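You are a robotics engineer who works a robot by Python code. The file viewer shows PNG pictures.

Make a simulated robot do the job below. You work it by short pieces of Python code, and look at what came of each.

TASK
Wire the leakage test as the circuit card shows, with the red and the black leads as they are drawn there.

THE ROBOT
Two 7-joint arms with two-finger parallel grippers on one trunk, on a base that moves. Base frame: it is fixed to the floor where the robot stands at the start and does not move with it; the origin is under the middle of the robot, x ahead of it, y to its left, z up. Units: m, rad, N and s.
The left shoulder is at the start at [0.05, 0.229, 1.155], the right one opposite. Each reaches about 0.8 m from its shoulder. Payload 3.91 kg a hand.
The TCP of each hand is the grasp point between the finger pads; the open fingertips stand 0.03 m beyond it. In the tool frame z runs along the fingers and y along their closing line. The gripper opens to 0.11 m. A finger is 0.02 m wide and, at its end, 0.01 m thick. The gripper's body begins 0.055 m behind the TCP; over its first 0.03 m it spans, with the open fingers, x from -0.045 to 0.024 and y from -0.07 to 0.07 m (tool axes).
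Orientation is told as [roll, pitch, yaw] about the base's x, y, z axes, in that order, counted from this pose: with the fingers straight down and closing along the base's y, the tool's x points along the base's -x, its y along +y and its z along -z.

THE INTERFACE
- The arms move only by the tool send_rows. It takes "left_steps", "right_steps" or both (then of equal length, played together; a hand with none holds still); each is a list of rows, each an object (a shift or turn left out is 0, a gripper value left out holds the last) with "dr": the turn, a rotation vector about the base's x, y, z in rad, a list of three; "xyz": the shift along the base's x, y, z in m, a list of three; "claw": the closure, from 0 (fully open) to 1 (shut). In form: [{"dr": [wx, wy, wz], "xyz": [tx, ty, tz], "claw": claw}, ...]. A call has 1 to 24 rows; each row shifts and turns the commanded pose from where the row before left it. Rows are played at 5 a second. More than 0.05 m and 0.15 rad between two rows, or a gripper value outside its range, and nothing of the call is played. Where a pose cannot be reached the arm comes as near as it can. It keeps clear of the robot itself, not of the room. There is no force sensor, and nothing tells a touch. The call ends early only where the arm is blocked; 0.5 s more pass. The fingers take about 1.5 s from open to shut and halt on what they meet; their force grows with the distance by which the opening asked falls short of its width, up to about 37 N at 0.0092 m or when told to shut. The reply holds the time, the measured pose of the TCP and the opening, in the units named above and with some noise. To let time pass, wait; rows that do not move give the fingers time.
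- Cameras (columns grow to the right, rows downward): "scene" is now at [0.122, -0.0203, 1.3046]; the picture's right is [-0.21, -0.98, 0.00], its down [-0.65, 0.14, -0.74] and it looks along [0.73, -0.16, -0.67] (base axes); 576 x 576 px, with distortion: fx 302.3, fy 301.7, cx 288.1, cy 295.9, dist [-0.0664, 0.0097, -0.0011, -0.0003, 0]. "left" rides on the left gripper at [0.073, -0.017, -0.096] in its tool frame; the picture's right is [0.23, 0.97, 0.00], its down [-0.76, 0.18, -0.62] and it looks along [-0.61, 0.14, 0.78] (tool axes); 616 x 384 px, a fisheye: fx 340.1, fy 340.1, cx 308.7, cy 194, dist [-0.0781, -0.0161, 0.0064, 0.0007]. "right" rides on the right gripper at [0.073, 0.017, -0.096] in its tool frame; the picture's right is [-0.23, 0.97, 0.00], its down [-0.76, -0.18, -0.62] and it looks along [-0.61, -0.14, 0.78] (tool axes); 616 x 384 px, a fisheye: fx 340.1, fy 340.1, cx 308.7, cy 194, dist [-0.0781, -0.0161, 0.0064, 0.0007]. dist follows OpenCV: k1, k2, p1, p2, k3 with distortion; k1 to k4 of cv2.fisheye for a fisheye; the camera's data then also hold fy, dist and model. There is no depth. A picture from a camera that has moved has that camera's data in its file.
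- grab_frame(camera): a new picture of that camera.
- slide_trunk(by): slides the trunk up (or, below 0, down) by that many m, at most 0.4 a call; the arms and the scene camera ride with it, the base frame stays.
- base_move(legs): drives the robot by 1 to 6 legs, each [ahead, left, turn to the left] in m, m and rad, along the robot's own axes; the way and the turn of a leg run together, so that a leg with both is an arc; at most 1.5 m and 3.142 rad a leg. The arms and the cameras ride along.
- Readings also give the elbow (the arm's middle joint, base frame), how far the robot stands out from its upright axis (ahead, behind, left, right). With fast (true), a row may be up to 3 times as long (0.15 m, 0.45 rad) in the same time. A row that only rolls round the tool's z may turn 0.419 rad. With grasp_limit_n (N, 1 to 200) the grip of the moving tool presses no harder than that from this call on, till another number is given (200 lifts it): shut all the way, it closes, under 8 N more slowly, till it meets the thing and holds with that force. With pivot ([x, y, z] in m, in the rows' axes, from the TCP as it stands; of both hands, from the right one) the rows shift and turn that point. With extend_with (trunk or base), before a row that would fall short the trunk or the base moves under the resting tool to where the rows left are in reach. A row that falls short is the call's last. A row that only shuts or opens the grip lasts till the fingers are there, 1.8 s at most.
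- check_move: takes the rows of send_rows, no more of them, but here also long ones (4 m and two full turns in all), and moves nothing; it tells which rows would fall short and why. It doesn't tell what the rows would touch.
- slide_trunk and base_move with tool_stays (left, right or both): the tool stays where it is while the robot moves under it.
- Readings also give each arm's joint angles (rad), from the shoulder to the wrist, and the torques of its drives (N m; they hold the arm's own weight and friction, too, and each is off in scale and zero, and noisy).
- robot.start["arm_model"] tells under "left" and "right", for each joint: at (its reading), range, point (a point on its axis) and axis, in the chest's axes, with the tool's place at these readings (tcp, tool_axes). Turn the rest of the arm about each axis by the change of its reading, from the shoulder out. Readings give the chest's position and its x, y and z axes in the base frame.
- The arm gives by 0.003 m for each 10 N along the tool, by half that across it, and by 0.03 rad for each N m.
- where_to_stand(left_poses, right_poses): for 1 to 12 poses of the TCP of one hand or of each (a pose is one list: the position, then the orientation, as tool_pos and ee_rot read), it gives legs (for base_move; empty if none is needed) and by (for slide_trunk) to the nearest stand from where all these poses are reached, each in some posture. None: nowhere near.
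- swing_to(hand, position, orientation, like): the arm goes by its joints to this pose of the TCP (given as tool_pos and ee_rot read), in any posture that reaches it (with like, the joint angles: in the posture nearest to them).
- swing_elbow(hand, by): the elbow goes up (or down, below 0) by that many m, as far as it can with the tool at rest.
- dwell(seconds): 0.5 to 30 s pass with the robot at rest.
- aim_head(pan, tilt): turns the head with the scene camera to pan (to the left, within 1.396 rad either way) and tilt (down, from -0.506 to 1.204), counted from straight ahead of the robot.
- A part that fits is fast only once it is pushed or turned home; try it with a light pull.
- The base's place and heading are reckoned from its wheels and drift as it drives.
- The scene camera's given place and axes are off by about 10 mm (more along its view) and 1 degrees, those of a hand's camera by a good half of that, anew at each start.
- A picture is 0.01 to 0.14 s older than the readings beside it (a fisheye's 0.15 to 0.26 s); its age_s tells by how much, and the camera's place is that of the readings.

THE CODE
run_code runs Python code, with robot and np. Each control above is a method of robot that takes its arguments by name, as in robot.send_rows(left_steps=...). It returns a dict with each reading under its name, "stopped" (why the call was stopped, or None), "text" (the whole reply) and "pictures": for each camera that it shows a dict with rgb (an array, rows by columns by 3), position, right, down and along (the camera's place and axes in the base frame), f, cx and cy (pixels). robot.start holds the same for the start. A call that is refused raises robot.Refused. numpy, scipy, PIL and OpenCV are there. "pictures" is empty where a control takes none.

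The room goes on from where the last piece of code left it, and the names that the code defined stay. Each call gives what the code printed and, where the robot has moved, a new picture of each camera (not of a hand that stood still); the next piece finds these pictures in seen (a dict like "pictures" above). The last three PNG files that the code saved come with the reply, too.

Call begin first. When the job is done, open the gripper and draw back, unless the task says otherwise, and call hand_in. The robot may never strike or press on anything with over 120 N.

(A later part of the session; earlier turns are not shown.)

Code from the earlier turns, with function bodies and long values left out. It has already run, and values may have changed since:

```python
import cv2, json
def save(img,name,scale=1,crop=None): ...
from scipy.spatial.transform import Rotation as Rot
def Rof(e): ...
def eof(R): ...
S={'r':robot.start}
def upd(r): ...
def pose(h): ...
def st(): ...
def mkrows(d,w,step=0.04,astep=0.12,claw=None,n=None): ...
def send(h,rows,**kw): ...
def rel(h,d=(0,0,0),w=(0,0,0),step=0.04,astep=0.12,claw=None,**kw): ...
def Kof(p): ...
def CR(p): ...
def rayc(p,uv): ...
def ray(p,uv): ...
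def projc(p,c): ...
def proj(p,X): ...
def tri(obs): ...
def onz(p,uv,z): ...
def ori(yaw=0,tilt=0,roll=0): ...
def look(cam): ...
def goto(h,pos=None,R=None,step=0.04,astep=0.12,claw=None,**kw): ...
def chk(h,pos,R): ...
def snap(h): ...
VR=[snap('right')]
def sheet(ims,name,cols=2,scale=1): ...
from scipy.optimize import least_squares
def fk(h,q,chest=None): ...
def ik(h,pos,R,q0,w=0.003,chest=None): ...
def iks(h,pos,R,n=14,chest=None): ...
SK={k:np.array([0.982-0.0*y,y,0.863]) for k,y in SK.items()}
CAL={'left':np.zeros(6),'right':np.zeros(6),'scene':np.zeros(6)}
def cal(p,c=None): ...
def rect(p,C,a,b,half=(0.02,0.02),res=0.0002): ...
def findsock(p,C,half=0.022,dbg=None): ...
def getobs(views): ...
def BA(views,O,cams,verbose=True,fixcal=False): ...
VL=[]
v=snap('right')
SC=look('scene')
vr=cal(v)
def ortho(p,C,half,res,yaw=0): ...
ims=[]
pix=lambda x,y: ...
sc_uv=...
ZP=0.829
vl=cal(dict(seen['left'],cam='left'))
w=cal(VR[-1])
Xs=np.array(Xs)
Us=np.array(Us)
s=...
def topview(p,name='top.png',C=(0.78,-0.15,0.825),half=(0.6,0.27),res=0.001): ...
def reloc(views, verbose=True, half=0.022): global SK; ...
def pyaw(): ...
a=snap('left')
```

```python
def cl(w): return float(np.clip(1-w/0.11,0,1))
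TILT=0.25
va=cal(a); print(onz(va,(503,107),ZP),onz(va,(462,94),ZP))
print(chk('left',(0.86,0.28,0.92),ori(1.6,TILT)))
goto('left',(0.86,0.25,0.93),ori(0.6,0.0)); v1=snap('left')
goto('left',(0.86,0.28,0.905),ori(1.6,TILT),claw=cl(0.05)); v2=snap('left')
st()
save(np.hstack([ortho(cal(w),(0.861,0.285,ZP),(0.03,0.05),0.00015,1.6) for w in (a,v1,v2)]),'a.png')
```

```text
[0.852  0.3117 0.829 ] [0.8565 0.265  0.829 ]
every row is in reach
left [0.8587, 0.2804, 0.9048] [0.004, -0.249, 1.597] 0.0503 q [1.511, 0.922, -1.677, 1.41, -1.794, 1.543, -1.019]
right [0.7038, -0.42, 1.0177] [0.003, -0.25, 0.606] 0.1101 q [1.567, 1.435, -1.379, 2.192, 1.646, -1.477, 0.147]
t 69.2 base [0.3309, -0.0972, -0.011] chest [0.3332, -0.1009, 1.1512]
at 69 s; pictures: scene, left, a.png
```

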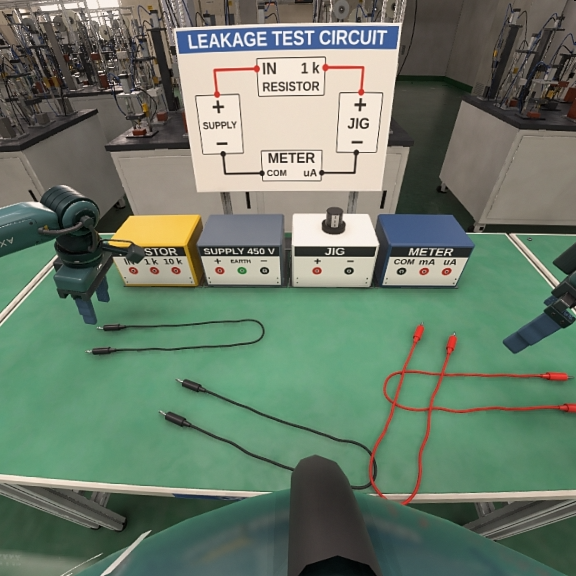

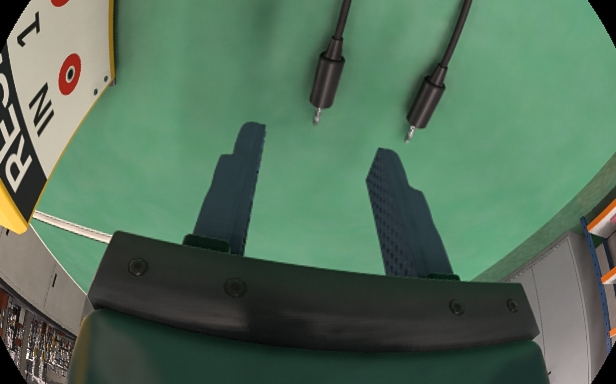

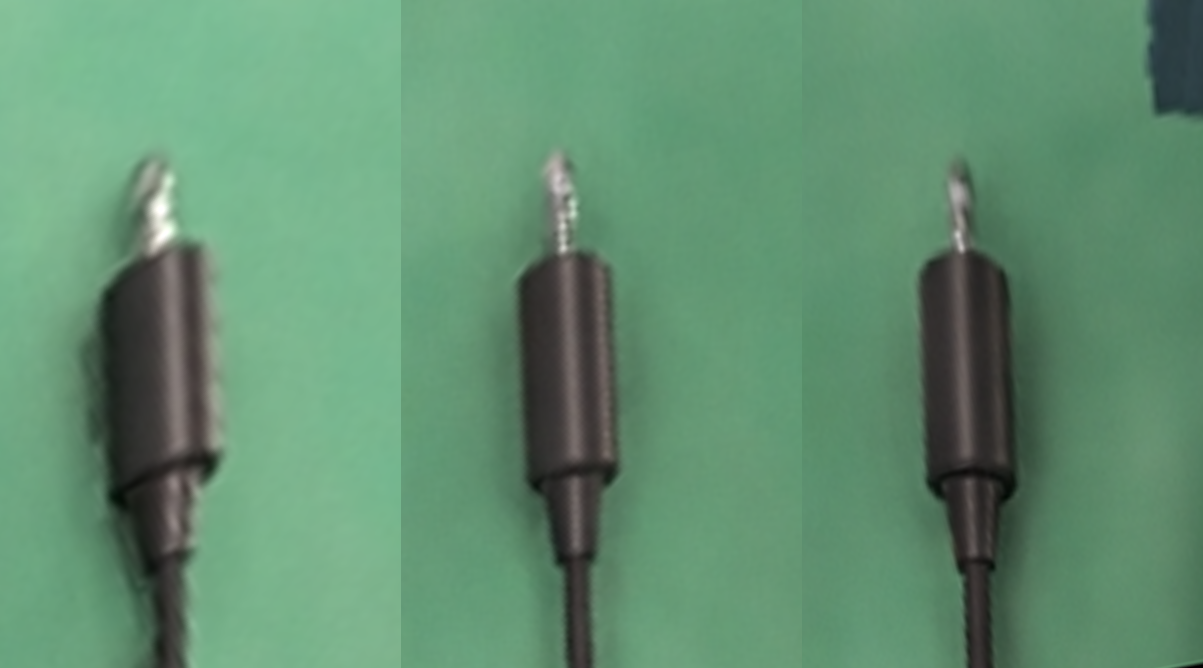

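```python
DIM=dict(Rb=0.0066,Lb=0.031,Lp=0.018,Rp=0.002,Ls=0.012,Rs0=0.0042,Rs1=0.003)
def parts(D):
    return [[(0,D['Rb']),(-D['Lb'],D['Rb'])],
            [(0,D['Rp']),(D['Lp']-0.0025,D['Rp']),(D['Lp']-0.0008,D['Rp']*0.72),(D['Lp'],D['Rp']*0.2)],
            [(-D['Lb'],D['Rs0']),(-D['Lb']-D['Ls'],D['Rs1'])]]
NA=48; ANG=np.arange(NA)*2*np.pi/NA
def frame(d):
    d=d/np.linalg.norm(d); a=np.cross([0,0,1.],d); a/=np.linalg.norm(a); return d,a,np.cross(d,a)
def dvec(yaw,pit): return np.array([np.cos(yaw)*np.cos(pit),np.sin(yaw)*np.cos(pit),np.sin(pit)])
def verts(F,d,D):
    d,a,b=frame(d); ring=np.cos(ANG)[:,None]*a+np.sin(ANG)[:,None]*b
    return [np.vstack([F+s*d+r*ring for s,r in pt]) for pt in parts(D)]
def fingers(tp,tR,w):
    out=[]
    for sg in(1,-1):
        out.append(np.array([tp+tR@np.array([x,sg*(w/2+y),z]) for x in(-.0105,.0105) for y,z in((0,0.0305),(0.0105,0.0305),(0,-.055),(0.0105,-0.055))]))
        out.append(np.array([tp+tR@np.array([x,sg*(w/2+y),z]) for x in(-.0105,.0105) for y,z in((0,0.008),(0.016,0.008),(0,-.055),(0.02,-0.055))]))
    return out
def hull(uv): return cv2.convexHull(uv.astype(np.float32),returnPoints=False,clockwise=False).ravel()
def samples(p,F,d,D,occ=(),use=(0,1,2),sp=1.5):
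    V=verts(F,d,D); U=[proj(p,v) for v in V]; H=[hull(u) for u in U]
    polys=[u[h].astype(np.float32) for u,h in zip(U,H)]
    oc=[]
    for o in occ:
        u=proj(p,o); oc.append(u[hull(u)].astype(np.float32))
    out=[]
    for k in use:
        h=H[k];u=U[k];c=u.mean(0);acc=0
        for i in range(len(h)):
            i0,i1=h[i],h[(i+1)%len(h)]; e=u[i1]-u[i0]; L=np.linalg.norm(e)
            if L<1e-6: continue
            n=np.array([e[1],-e[0]])/L
            if n@(u[i0]-c)<0: n=-n
            while acc<L:
                t=acc/L; acc+=sp; q=proj(p,V[k][i0]*(1-t)+V[k][i1]*t)
                if not(4<q[0]<p['rgb'].shape[1]-5 and 4<q[1]<p['rgb'].shape[0]-5): continue
                if any(cv2.pointPolygonTest(polys[j],(float(q[0]),float(q[1])),True)>-1.5 for j in range(3) if j!=k): continue
                if any(cv2.pointPolygonTest(o,(float(q[0]),float(q[1])),True)>-2.5 for o in oc): continue
                out.append((k,i0,i1,t,q,n))
            acc-=L
    return out
def edge(p,q,n,rg):
    if 'fl' not in p: p['fl']=cv2.GaussianBlur(p['rgb'].astype(np.float32),(0,0),0.6)
    s=np.arange(-rg-0.75,rg+0.76,0.25); pts=(q[:,None,:]+s[None,:,None]*n[:,None,:]).astype(np.float32)
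    I=cv2.remap(p['fl'],pts[...,0],pts[...,1],cv2.INTER_CUBIC)
    g=np.linalg.norm(I[:,4:]-I[:,:-4],axis=2); s2=s[2:-2]
    j=np.argmax((g*np.exp(-0.5*(s2/(1.2*rg))**2))[:,1:-1],1)+1; i=np.arange(len(q))
    a,b,c=g[i,j-1],g[i,j],g[i,j+1]; dd=np.clip(0.5*(a-c)/np.minimum(a-2*b+c,-1e-6),-1,1)
    return s2[j]+0.25*dd,b
def fitplug(views,x0,prior,occs=None,dims=(),rgs=(6,4,2.5,1.5,1.5),use=(0,1,2),verbose=True):
    # x=(Fx,Fy,Fz,yaw,pitch); prior=(mean,sd)
    x=np.r_[x0,[DIM[k] for k in dims]]; occs=occs or [()]*len(views)
    def un(x): return x[:3],dvec(x[3],x[4]),{**DIM,**dict(zip(dims,x[5:]))}
    for rg in rgs:
        M=[]
        for p,oc in zip(views,occs):
            sm=samples(p,*un(x),oc,use)
            if not sm: continue
            q=np.array([s[4] for s in sm]);n=np.array([s[5] for s in sm]); o,g=edge(p,q,n,rg)
            off=np.cumsum([0]+[len(pt)*NA for pt in parts(DIM)])
            M.append((p,np.array([off[s[0]]+s[1] for s in sm]),np.array([off[s[0]]+s[2] for s in sm]),np.array([s[3] for s in sm])[:,None],q+n*o[:,None],n,np.clip(g/30,0,1)*np.array([0.5 if s[0]==2 else 1 for s in sm])))
        def f(x):
            V=np.vstack(verts(*un(x)))
            return np.concatenate([((proj(p,V[i0]*(1-t)+V[i1]*t)-q)*n).sum(1)*w/0.5 for p,i0,i1,t,q,n,w in M]+[(x[:5]-prior[0])/prior[1]*3])
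        s=least_squares(f,x,x_scale=np.r_[[.001]*3,.02,.02,[.001]*len(dims)],loss=lambda z:_loss(z,5),max_nfev=15); x=s.x
    if verbose: print('plug',x,'n',len(s.fun)-5,'med res px %.2f'%(0.5*np.median(np.abs(s.fun[:-5]))),'sd',3*np.sqrt(np.diag(np.linalg.pinv(s.jac.T@s.jac))))
    return x
def _loss(z,k):
    r=np.vstack([np.log1p(z),1/(1+z),-1/(1+z)**2]); r[0,-k:]=z[-k:]; r[1,-k:]=1; r[2,-k:]=0; return r
def overlay(p,x,occ=(),half=60,scale=5,marks=(),center=None):
    F,d=x[:3],dvec(x[3],x[4]); c=np.round(proj(p,F-0.01*d if center is None else center)).astype(int)
    big=cv2.copyMakeBorder(p['rgb'],400,400,400,400,cv2.BORDER_CONSTANT)
    im=cv2.resize(big[c[1]+400-half:c[1]+400+half,c[0]+400-half:c[0]+400+half],None,fx=scale,fy=scale,interpolation=cv2.INTER_CUBIC)
    T=lambda q:tuple(np.round((q-(c-half)+0.5)*scale-0.5).astype(int).tolist())
    for s in samples(p,F,d,DIM,occ,sp=2.5): cv2.circle(im,T(s[4]),1,(255,255,0),-1)
    for m in marks: cv2.drawMarker(im,T(proj(p,m)),(0,255,255),0,14)
    return im
vs=[cal(w) for w in (a,v1,v2)]
x0=np.array([0.8535,0.2935,ZP,1.65,0])
x=fitplug(vs,x0,(x0,np.array([.02,.02,.02,.5,.3])),dims=('Rb','Lb','Lp','Rp','Ls','Rs0','Rs1'))
save(np.hstack([overlay(p,x,half=50,scale=4) for p in vs]),'a.png')
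```

```text
plug [ 0.8546  0.2943  0.8274  1.6114 -0.0145  0.0059  0.0314  0.0115 -0.      0.0126  0.002   0.0015] n 310 med res px 0.26 sd [0.0002 0.0005 0.0005 0.0082 0.0275 0.0001 0.0008 0.0019 0.0003 0.0017 0.0014 0.0008]
at 69 s; pictures: a.png
```

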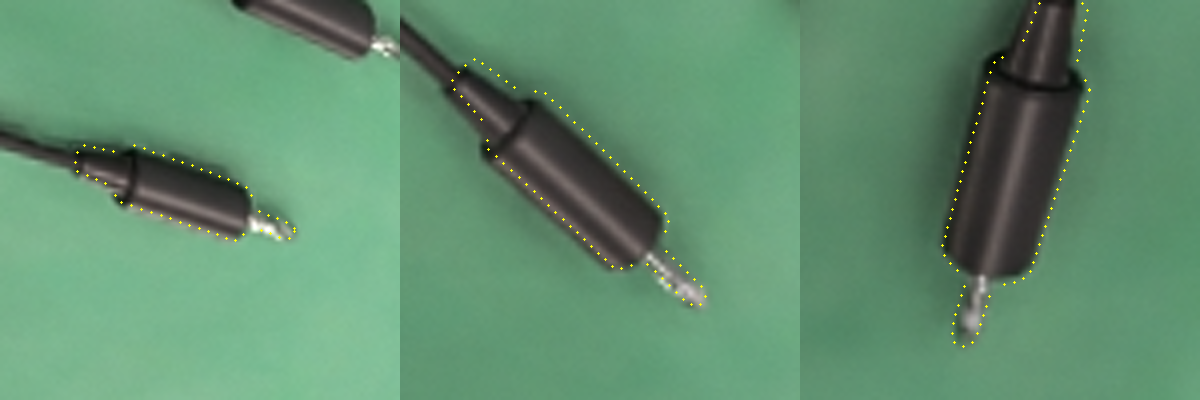

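```python
def edge(p,q,n,rg):
    if 'fg' not in p: p['fg']=cv2.GaussianBlur(p['rgb'][...,1].astype(np.float32),(0,0),0.6)
    s=np.arange(-rg-0.75,rg+0.76,0.25); pts=(q[:,None,:]+s[None,:,None]*n[:,None,:]).astype(np.float32)
    I=cv2.remap(p['fg'],pts[...,0],pts[...,1],cv2.INTER_CUBIC)
    g=np.maximum(I[:,4:]-I[:,:-4],0); s2=s[2:-2]
    j=np.argmax((g*np.exp(-0.5*(s2/(1.5*rg))**2))[:,1:-1],1)+1; i=np.arange(len(q))
    a,b,c=g[i,j-1],g[i,j],g[i,j+1]; dd=np.clip(0.5*(a-c)/np.minimum(a-2*b+c,-1e-6),-1,1)
    return s2[j]+0.25*dd,b*2
x0=np.array([0.8549,0.2935,ZP,1.639,0])
x=fitplug(vs,x0,(x0,np.array([.02,.02,.02,.5,.3])),dims=('Rb','Lb','Ls','Rs0','Rs1'),use=(0,2),rgs=(3,2,1.5,1.5))
DIM.update(zip(('Rb','Lb','Ls','Rs0','Rs1'),x[5:]))
save(np.hstack([overlay(p,x,half=50,scale=4) for p in vs]),'a.png')
```

```text
plug [ 0.8549  0.2934  0.8276  1.6427 -0.0215  0.0067  0.0305  0.0123  0.0046  0.0029] n 270 med res px 0.27 sd [0.0002 0.0006 0.0008 0.0095 0.0402 0.0001 0.0009 0.0013 0.001  0.0006]
at 69 s; pictures: a.png
```

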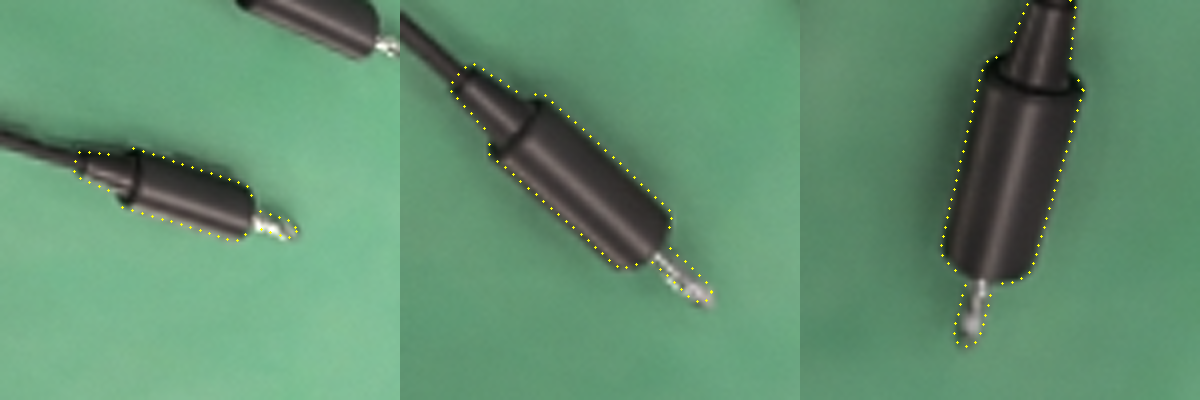

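```python
DIM.update(Rb=0.00665,Lb=0.0303,Lp=0.0187)
XB1=x[:5].copy()
def fover(v,w,crop,scale=4):
    p=cal(v); im=cv2.resize(p['rgb'][crop[1]:crop[3],crop[0]:crop[2]],None,fx=scale,fy=scale,interpolation=cv2.INTER_CUBIC)
    T=lambda q:tuple(np.round((q-np.array(crop[:2])+0.5)*scale-0.5).astype(int).tolist())
    for sg in(1,-1):
        for y in (0,0.01):
            P=[T(proj(p,v['tp']+v['tR']@np.array([x,sg*(w/2+y),z]))) for x,z in((-.01,-.01),(-.01,.03),(.01,.03),(.01,-.01))]
            cv2.polylines(im,[np.array(P)],False,(255,255,0) if y==0 else (0,255,255),1)
    return im
save(fover(v2,0.0503,(190,100,460,270)),'a.png')
save(fover(VR[1],0.11,(100,90,520,270),3),'b.png')
```

```text
at 69 s; pictures: a.png, b.png
```

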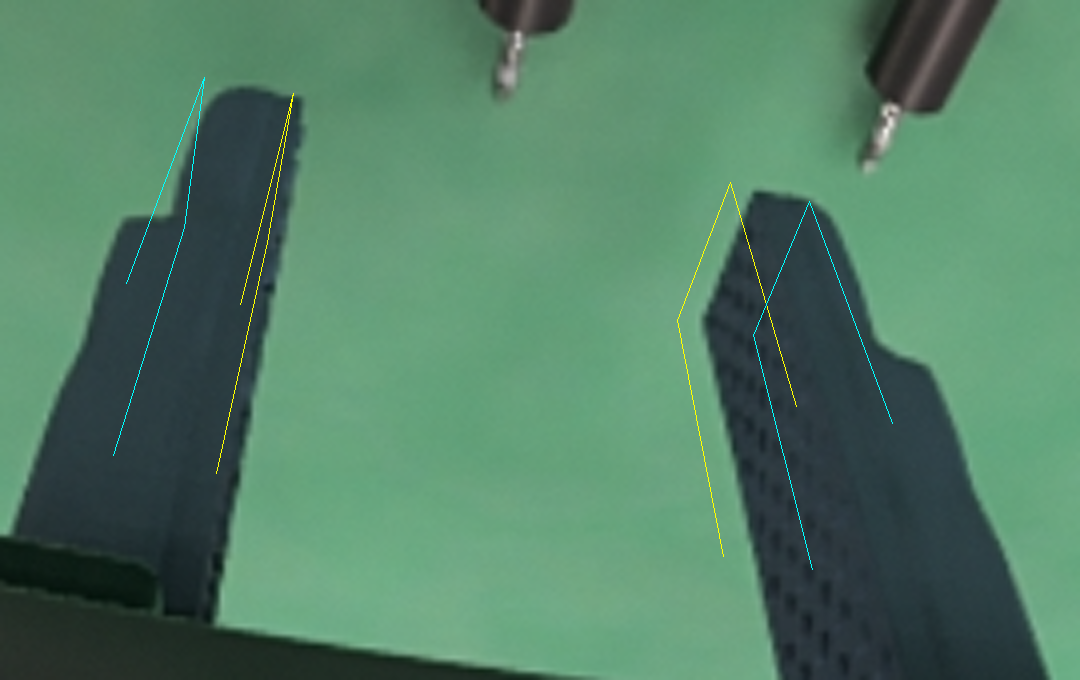

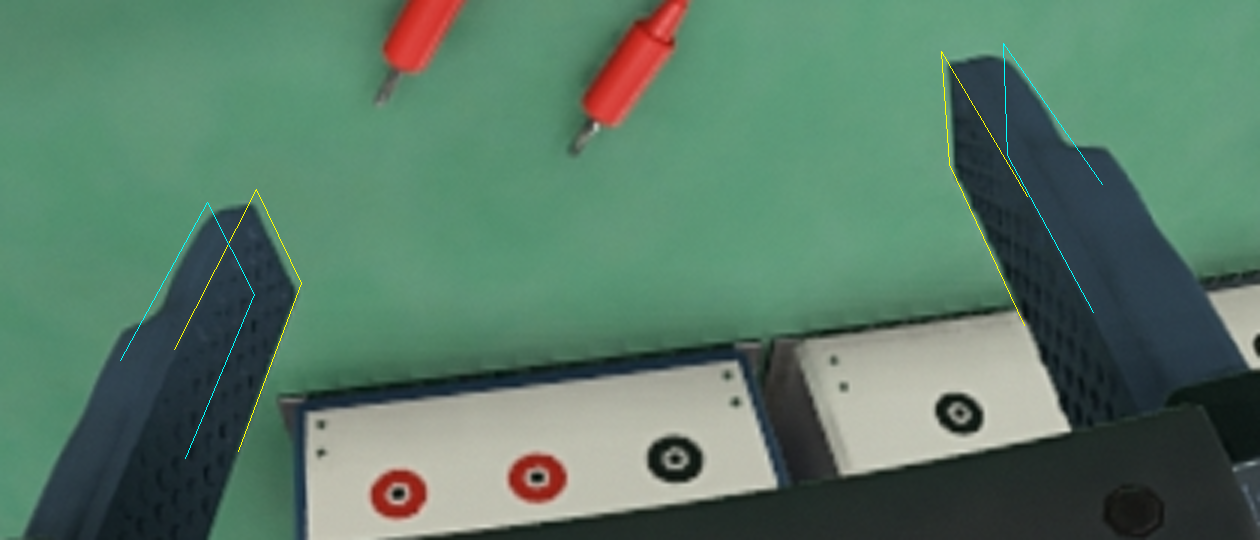

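```python
ZT=0.8215
def err(h,pos,R):
    p,Rc=pose(h); return np.array(pos)-p,Rot.from_matrix(R@Rc.T).as_rotvec()
def fine(h,pos,R,tol=0.0005,atol=0.005,n=3,verbose=True,**kw):
    for i in range(n):
        d,w=err(h,pos,R)
        if np.linalg.norm(d)<tol and np.linalg.norm(w)<atol: break
        r=send(h,mkrows(d,w,**kw)+[{}])
        if r.get('stopped'): break
    d,w=err(h,pos,R)
    if verbose: print('fine',i,'err mm',(d*1000).round(1),'mrad',(w*1000).round(1))
YOFF={'left':0.0012,'right':0.0}
def gpose(h,x,back=0.018,tilt=None,clear=0.0015):
    tilt=TILT if tilt is None else tilt
    R=ori(x[3],tilt); d=dvec(x[3],0)
    G=x[:3]-back*d
    zt=ZT+clear+0.03*np.cos(tilt)+0.01*abs(np.sin(tilt))
    s=(zt-(ZT+0.0065))/np.cos(tilt)
    P=G-s*R[:,2]-YOFF[h]*R[:,1]; P[2]=zt
    return P,R
Pg,Rg=gpose('left',XB1); print(Pg)
rel('left',claw=cl(0.036))
fine('left',Pg+[0,0,0.014],Rg,step=0.02)
v3=snap('left')
x=fitplug([cal(v3)],XB1,(np.r_[XB1[:2],0.828,XB1[3],0],np.array([.01,.01,.0005,.2,.01])),occs=[fingers(v3['tp'],v3['tR'],0.036)],use=(0,2),rgs=(4,3,2,1.5))
save(overlay(cal(v3),x,half=90,scale=4),'a.png'); st()
```

```text
[0.8578 0.2687 0.8545]
fine 2 err mm [-0.3 -0.4 -1. ] mrad [-0.7 -3.9 -2.3]
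plug [0.8559 0.2935 0.828  1.6377 0.0009] n 117 med res px 0.18 sd [0.0002 0.0006 0.0005 0.0098 0.0098]
left [0.858, 0.2692, 0.8694] [0.004, -0.251, 1.643] 0.0363 q [1.445, 0.88, -1.689, 1.382, -1.813, 1.491, -0.942]
right [0.7039, -0.42, 1.0177] [0.003, -0.251, 0.606] 0.1101 q [1.567, 1.435, -1.379, 2.192, 1.646, -1.477, 0.147]
t 72.2 base [0.3309, -0.0972, -0.011] chest [0.3332, -0.1009, 1.1512]
at 72 s; pictures: scene, left, a.png
```

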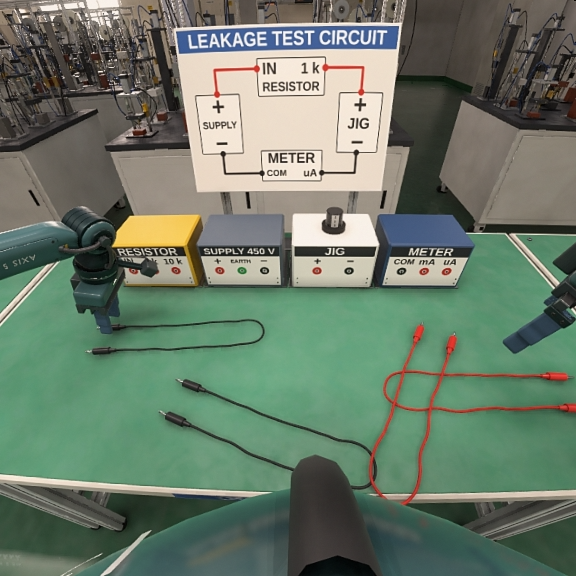

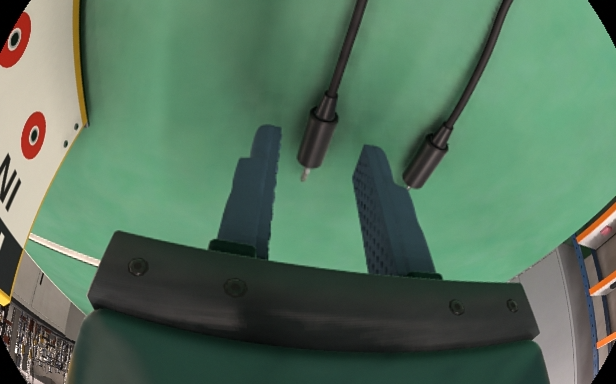

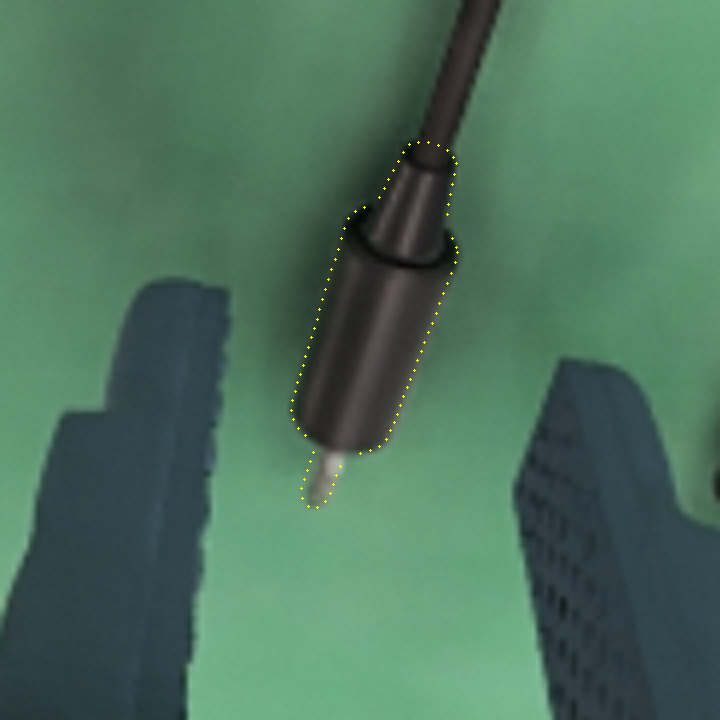

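```python
Pg,Rg=gpose('left',x)
d,w=err('left',Pg,Rg); send('left',mkrows(d,w,n=4)+[{},{}]); print(err('left',Pg,Rg),S['r']['left_joint torques'])
upd(robot.dwell(seconds=0.5)); print(err('left',Pg,Rg),S['r']['left_joint torques'])
rel('left',claw=cl(0.018)); 
send('left',[{'claw':1.0}]); 
v4=snap('left'); st(); print(err('left',Pg,Rg),S['r']['left_joint torques'])
x4=fitplug([cal(v4)],x,(np.r_[x[:2],0.828,x[3],0],np.array([.01,.01,.0005,.2,.02])),occs=[fingers(v4['tp']+v4['tR'][:,1]*YOFF['left'],v4['tR'],0.013)],use=(0,2),rgs=(4,3,2,1.5))
save(overlay(cal(v4),x4,half=70,scale=6),'a.png')
```

```text
(array([ 0.0004,  0.0006, -0.0003]), array([ 0.0026,  0.006 , -0.0058])) [12.93, 1.6, 5.64, -0.23, -0.2, 0.15, -0.05]
(array([ 0.0005,  0.0006, -0.0004]), array([ 0.0026,  0.006 , -0.0058])) [13.1, 1.65, 5.54, -0.12, -0.27, 0.18, -0.05]
left [0.8582, 0.2683, 0.8549] [-0.006, -0.247, 1.645] 0.0126 q [1.419, 0.873, -1.695, 1.368, -1.829, 1.456, -0.935]
right [0.7039, -0.42, 1.0177] [0.003, -0.251, 0.606] 0.1101 q [1.567, 1.435, -1.379, 2.192, 1.646, -1.477, 0.147]
t 75.9 base [0.3309, -0.0972, -0.011] chest [0.3332, -0.1009, 1.1512]
(array([ 0.0005,  0.0005, -0.0004]), array([ 0.0026,  0.006 , -0.0058])) [12.87, 1.27, 5.68, -0.22, -0.25, 0.15, -0.06]
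plug [0.8564 0.2923 0.828  1.6459 0.0024] n 48 med res px 0.12 sd [0.0004 0.0008 0.0005 0.0146 0.0189]
at 76 s; pictures: scene, left, a.png
```

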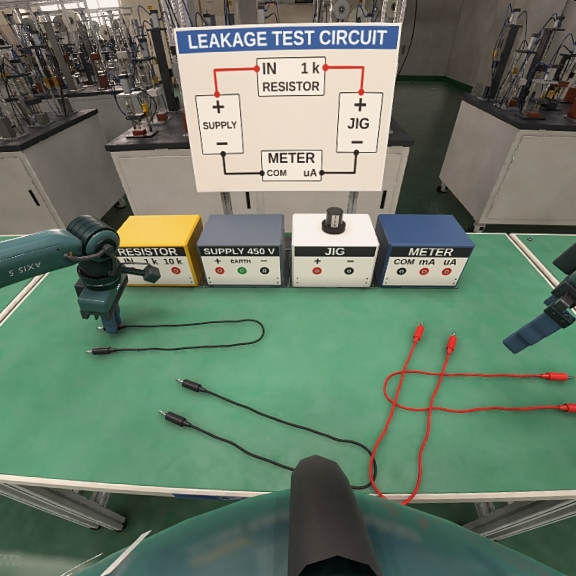

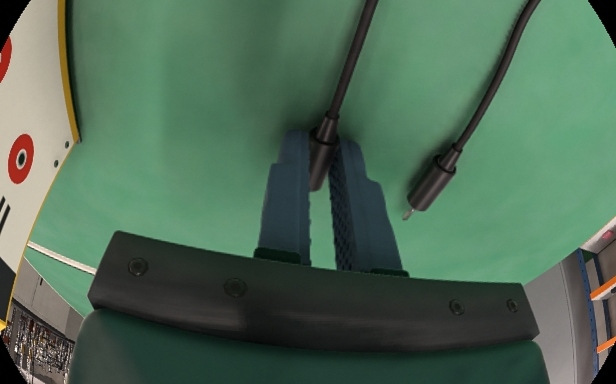

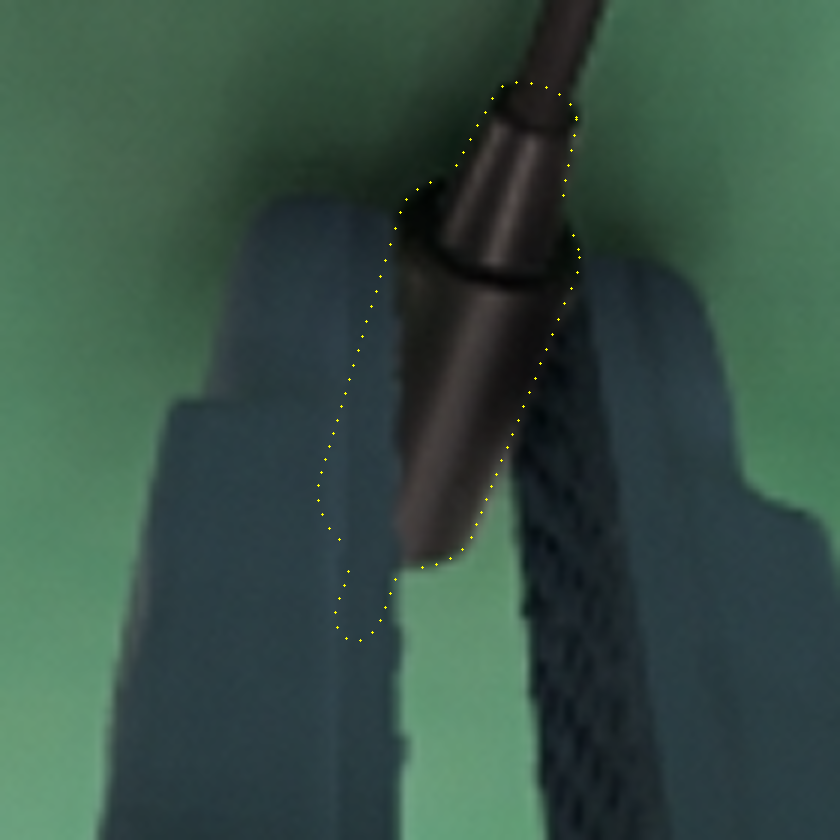

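```python
def totool(x,tp,tR): return tR.T@(x[:3]-tp),tR.T@dvec(x[3],x[4])
def toworld(H,tp,tR):
    d=tR@H[1]; return np.r_[tp+tR@H[0],np.arctan2(d[1],d[0]),np.arcsin(d[2])]
H=totool(x4,v4['tp'],v4['tR']); print(H)
def ipose(H,k,gap,off=(0,0),tiltadd=0):
    # tool pose that puts the pin tip 'gap' before socket k (off: left, up), plug along the panel normal
    n=dvec(pyaw(),0); l=np.array([-n[1],n[0],0])
    R=ori(pyaw(),TILT); d=R@H[1]
    ax=np.cross(d,n); R=Rot.from_rotvec(ax/max(np.linalg.norm(ax),1e-9)*np.arcsin(np.linalg.norm(ax))).as_matrix()@R
    F=SK[k]-n*(gap+DIM['Lp'])+l*off[0]+np.array([0,0,off[1]])
    return F-R@H[0],R
rel('left',(0,-0.01,0.07),step=0.015)
goto('left',(0.85,0.10,0.95),ori(0.8,TILT),step=0.025,astep=0.1)
Pi,Ri=ipose(H,'S-',0.05); print(Pi,eof(Ri))
goto('left',Pi+[0,0,0.02],Ri,step=0.025,astep=0.1)
v5=snap('left'); st()
```

```text
(array([-0.0167,  0.0002,  0.032 ]), array([-0.9702,  0.0023,  0.2422]))
[ 0.8845 -0.034   0.9025] [-0.     -0.2446 -0.03  ]
left [0.887, -0.0344, 0.9199] [-0.002, -0.243, -0.029] 0.0126 q [1.518, 0.379, -1.644, 1.435, -1.819, 1.353, -2.065]
right [0.7039, -0.42, 1.0177] [0.003, -0.25, 0.606] 0.1101 q [1.536, 1.433, -1.349, 2.192, 1.642, -1.477, 0.147]
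t 82.6 base [0.3309, -0.0972, -0.011] chest [0.3333, -0.1, 1.1511]
at 83 s; pictures: scene, left
```

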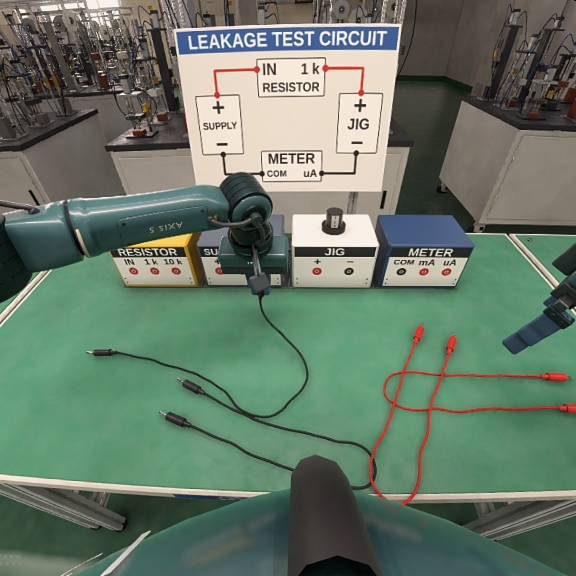

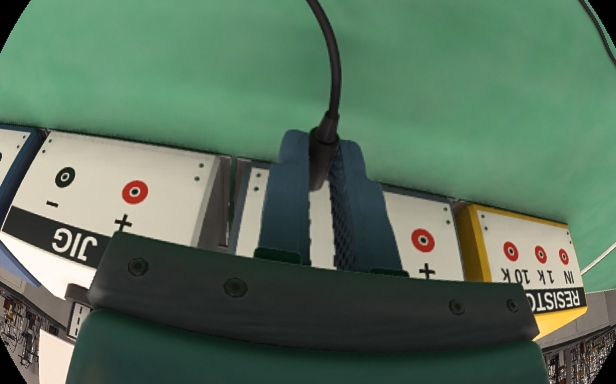

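```python
Po,Ro=np.array((0.86,-0.19,0.905)),ori(1.35,0.5)
print(chk('right',Po,Ro))
goto('right',(0.80,-0.27,0.98),ori(1.2,0.4))
goto('right',Po,Ro,step=0.025)
Pi,Ri=ipose(H,'S-',0.02)
fine('left',Pi,Ri,step=0.015,n=2)
v5=snap('left'); o5=look('right'); st()
reloc([v5]); 
xw=toworld(H,v5['tp'],v5['tR']); print(xw)
save(np.hstack([overlay(cal(o5),xw,half=60,scale=6,marks=[SK['S-']],center=xw[:3]+[0.015,0,0]),overlay(cal(v5),xw,half=60,scale=6,marks=[SK['S-']])]),'a.png')
```

```text
every row is in reach
fine 1 err mm [ 1.1 -0.5 -0.4] mrad [3.  2.3 1.7]
left [0.9133, -0.0342, 0.9029] [-0.001, -0.248, -0.03] 0.0126 q [1.487, 0.321, -1.662, 1.283, -1.822, 1.295, -2.149]
right [0.8589, -0.1894, 0.9093] [-0.003, -0.495, 1.349] 0.1101 q [1.316, 0.618, -1.447, 1.52, 1.606, -1.098, -0.531]
t 88.4 base [0.3309, -0.0972, -0.011] chest [0.332, -0.0998, 1.1552]
reloc [(0, 'J-'), (0, 'J+'), (0, 'S+'), (0, '10k'), (0, '1k'), (0, 'IN')] [ 0.0006  0.0001 -0.0013 -0.0001] rms px 0.04
reloc [(0, 'J-'), (0, 'J+'), (0, 'S+'), (0, '10k'), (0, '1k'), (0, 'IN')] [ 0.  0. -0.  0.] rms px 0.04
[ 0.9374 -0.0347  0.876  -0.0279  0.0034]
at 88 s; pictures: scene, right, left, a.png
```

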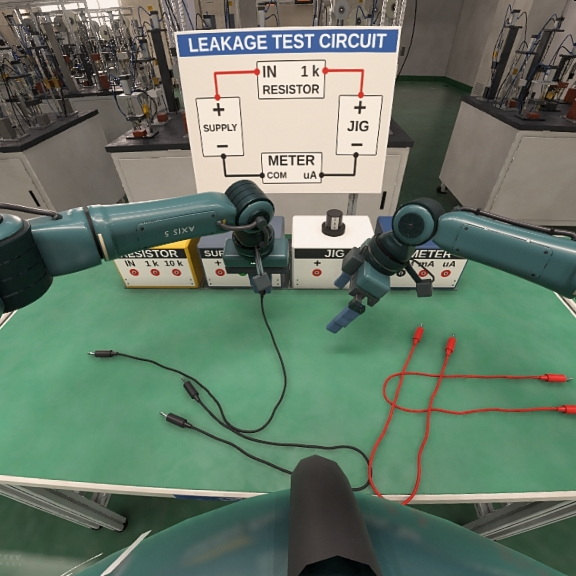

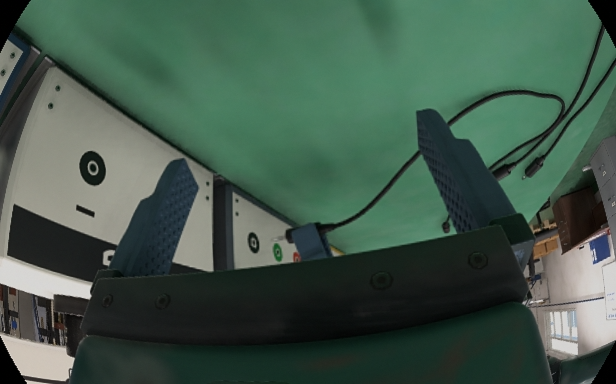

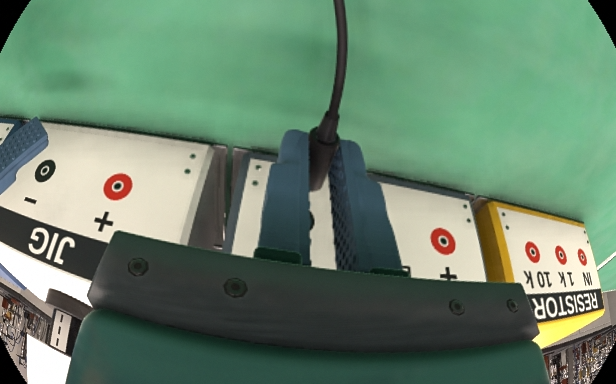

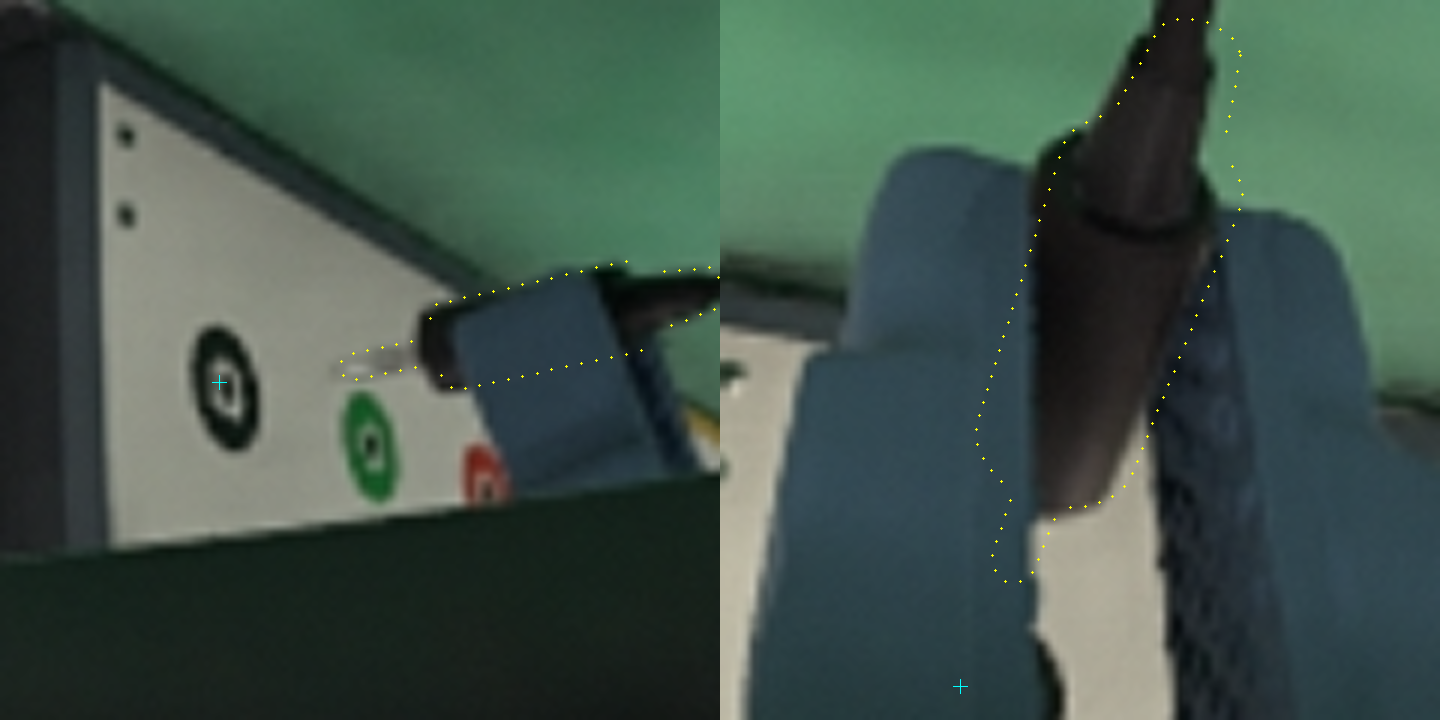

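```python
for w in VL+[a,v1,v2,v3,v4,v5]:
    Rc=w['tR'].T@CR(w); 
    if w is VL[0]: Rc0=Rc
    print((w['tR'].T@(w['position']-w['tp'])*1000).round(1),(Rot.from_matrix(Rc@Rc0.T).as_rotvec()*1000).round(1),w['age_s'])
save(np.hstack([w['rgb'][90:230,260:380] for w in (v4,v5)]),'a.png',5)
```

```text
[ 73.6 -17.8 -95.8] [-0. -0. -0.] 0.186
[ 72.4 -18.5 -95.9] [-0.5  4.3  0. ] 0.184
[ 74.  -17.6 -94.9] [-0.4  1.6 -2.3] 0.183
[ 74.5 -18.2 -95.2] [-1.9  0.9 -1.6] 0.165
[ 74.4 -18.2 -95.6] [ 2.7  3.1 -0. ] 0.181
[ 73.2 -17.8 -98.1] [ 0.5  3.3 -1.6] 0.163
[ 73.2 -18.1 -95.8] [-3.   4.2 -0.7] 0.178
[ 72.  -18.7 -96.8] [ 0.6  0.8 -1.6] 0.177
[ 74.7 -17.8 -96.8] [-0.9  0.4 -1.5] 0.186
[ 73.8 -16.  -96.4] [-0.2  5.6  1.7] 0.168
[ 72.8 -15.6 -96.2] [ 4.1  4.4 -1.8] 0.167
[ 73.1 -17.1 -95.9] [-1.6  4.3 -1.2] 0.182
[ 73.7 -17.8 -95.8] [-2.   2.3 -1.1] 0.189
[ 72.1 -18.9 -96. ] [ 1.1  2.8 -0.5] 0.182
at 88 s; pictures: a.png
```

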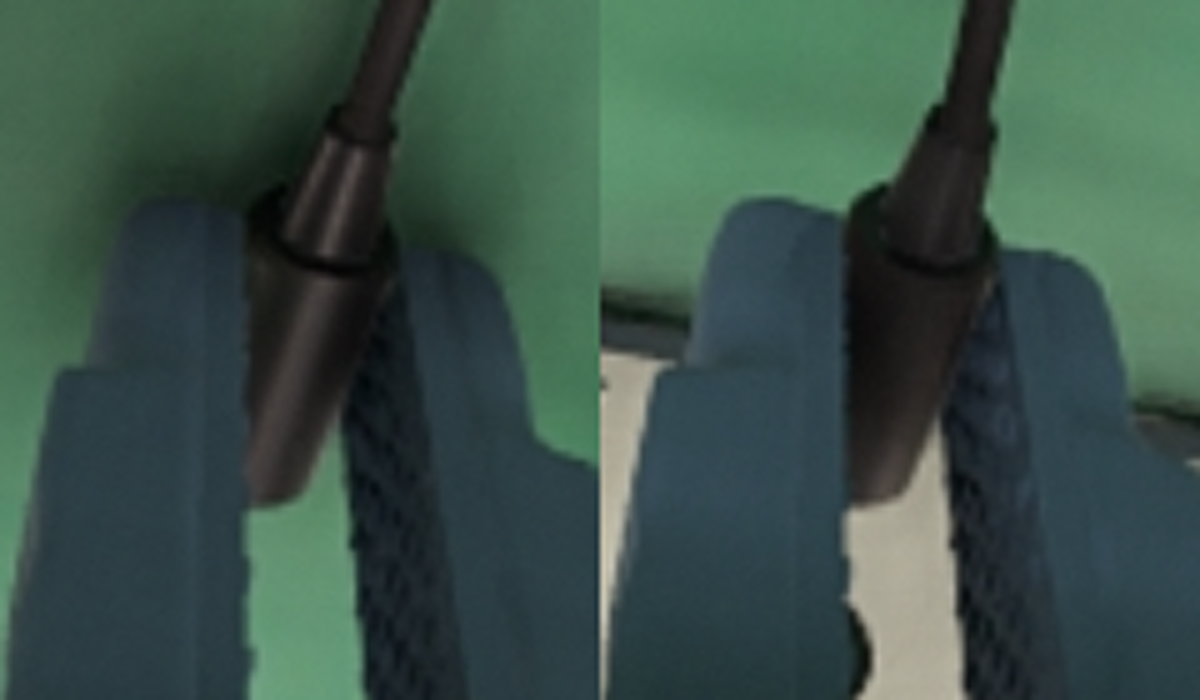

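```python
MNT={}
for h,vv in (('left',VL+[a,v1,v2,v3,v4,v5]),('right',VR+[o5])):
    Rm=Rot.from_matrix(np.array([w['tR'].T@CR(w) for w in vv])).mean().as_matrix()
    MNT[h]=(np.mean([w['tR'].T@(w['position']-w['tp']) for w in vv],0),Rm); print(MNT[h][0])
def retool(p):
    c0,Rm=MNT[p['cam']]; U,_,Vt=np.linalg.svd(CR(p)); p['tR']=U@Vt@Rm.T; p['tp']=p['position']-p['tR']@c0; return p
def look(cam):
    p=dict(robot.grab_frame(camera=cam)['pictures'][cam]); p['cam']=cam
    return p if cam=='scene' else retool(p)
for w in VL+VR+[a,v1,v2,v3,v4,v5,o5]: retool(w)
YOFF={'left':0.0,'right':0.0}
def fine(h,pos,R,tol=0.0004,atol=0.005,n=4,verbose=True,**kw):
    v=look(h)
    for i in range(n+1):
        d,w=np.array(pos)-v['tp'],Rot.from_matrix(R@v['tR'].T).as_rotvec()
        if verbose: print(' err mm',(d*1000).round(1),'mrad',(w*1000).round(1))
        if i==n or (np.linalg.norm(d)<tol and np.linalg.norm(w)<atol): break
        r=send(h,mkrows(d,w,**kw)+[{},{}]); v=look(h)
        if r.get('stopped'): break
    return v
H=totool(x4,v4['tp'],v4['tR']); print(H)
for i in range(3): w=look('left'); print(w['tp'],eof(w['tR']))
xw=toworld(H,v5['tp'],v5['tR']); print(xw, SK['S-'])
print(findsock(cal(o5),SK['S-']))
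save(np.hstack([overlay(cal(o5),xw,half=60,scale=6,marks=[SK['S-']],center=xw[:3]+[0.015,0,0]),overlay(cal(v5),xw,half=60,scale=6,marks=[SK['S-']])]),'a.png')
save(fover(v2,0.0503,(190,100,460,270)),'b.png')
```

```text
[ 0.0734 -0.0177 -0.0961]
[ 0.073   0.0165 -0.096 ]
(array([-0.017 ,  0.    ,  0.0318]), array([-0.9701,  0.0016,  0.2426]))
[ 0.9145 -0.0356  0.9031] [-0.0021 -0.248  -0.0304]
[ 0.9145 -0.0356  0.9031] [-0.0021 -0.248  -0.0304]
[ 0.9145 -0.0356  0.9031] [-0.0021 -0.248  -0.0304]
[ 0.9388 -0.0363  0.8765 -0.0293  0.0029] [ 0.9777 -0.0363  0.8743]
(array([253.2795, 242.3241]), array([ 0.9777, -0.0343,  0.875 ]), np.float64(20.39340493621145))
at 88 s; pictures: a.png, b.png
```

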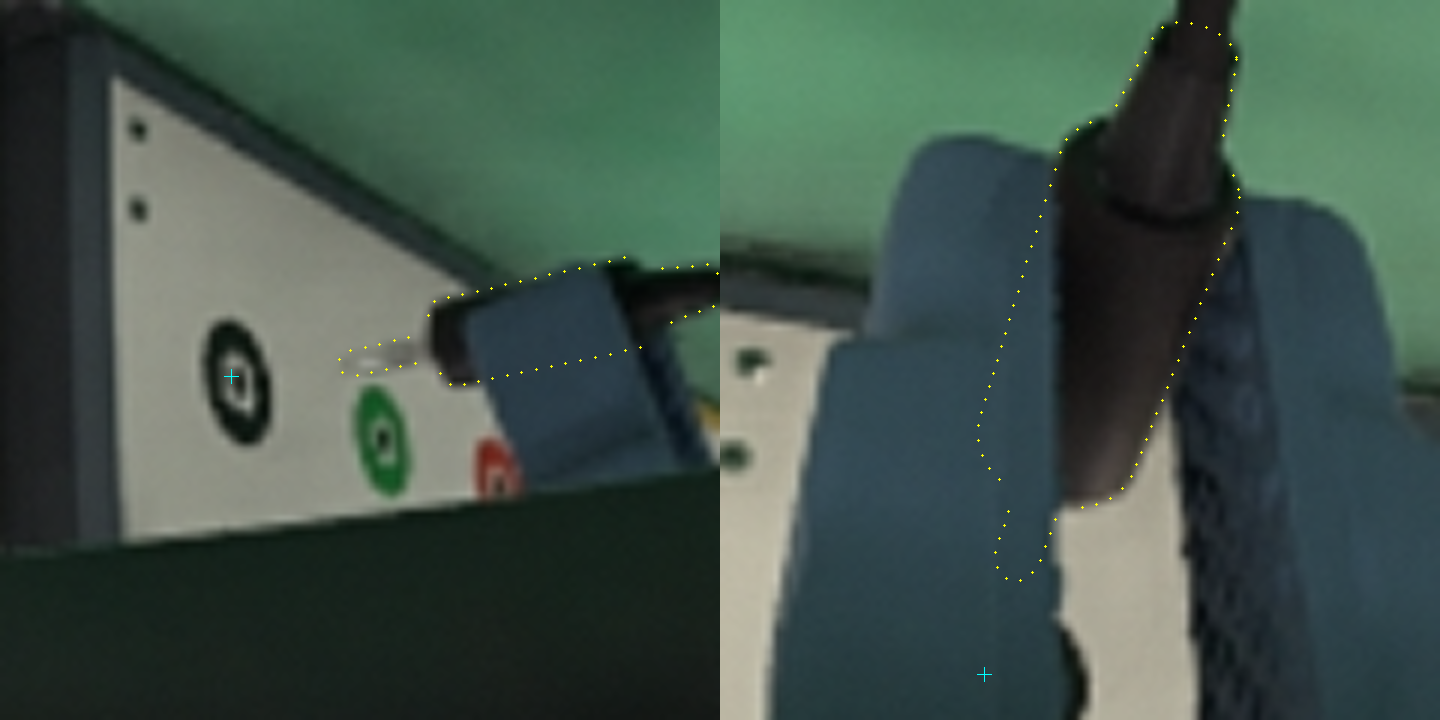

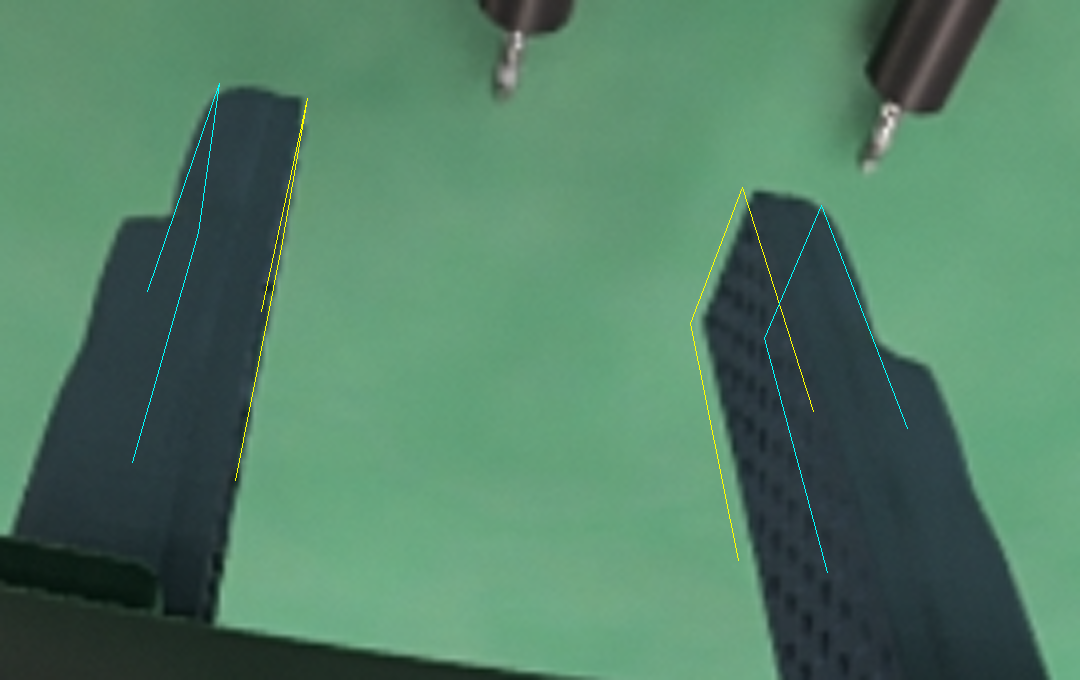

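```python
def tiperr(H,v,k):
    x=toworld(H,v['tp'],v['tR']); tip=x[:3]+DIM['Lp']*dvec(x[3],x[4]); n=dvec(pyaw(),0); l=np.array([-n[1],n[0],0]); e=tip-SK[k]
    return np.array([e@n,e@l,e[2]])*1000,(x[3]-pyaw())*1000,x[4]*1000
def both(H,v,o,k,name='a.png',sc=7):
    xw=toworld(H,v['tp'],v['tR']); ims=[overlay(cal(v),xw,half=50,scale=sc,marks=[SK[k]])]
    if o is not None: ims.append(overlay(cal(o),xw,half=50,scale=sc,marks=[SK[k]],center=xw[:3]+[0.01,0,0]))
    save(np.hstack(ims),name)
Pi,Ri=ipose(H,'S-',0.003,off=(0,0.0002))
v=fine('left',Pi,Ri,step=0.008)
reloc([v]); print(tiperr(H,v,'S-')); o=look('right'); both(H,v,o,'S-')
```

```text
err mm [17.3  0.6 -1.9] mrad [2.1 2.8 1.5]
 err mm [ 2.2  0.9 -1.3] mrad [2.9 1.3 2.8]
 err mm [-0.8  0.4 -0.6] mrad [-7.2 -6.9  1.4]
 err mm [-0.9 -1.5  0.4] mrad [ 3.5  4.  -7.9]
 err mm [-0.5  1.1  2.1] mrad [2.8 3.6 1.2]
reloc [(0, 'J-'), (0, 'J+'), (0, 'S+'), (0, '10k'), (0, '1k'), (0, 'IN')] [ 0.0001 -0.001  -0.0005  0.0015] rms px 0.04
reloc [(0, 'J-'), (0, 'J+'), (0, 'S+'), (0, '10k'), (0, '1k'), (0, 'IN')] [ 0.  0. -0.  0.] rms px 0.04
(array([-2.6505, -0.2596, -1.269 ]), np.float64(-2.6793392312390343), np.float64(3.71570258386174))
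at 92 s; pictures: scene, left, a.png
```

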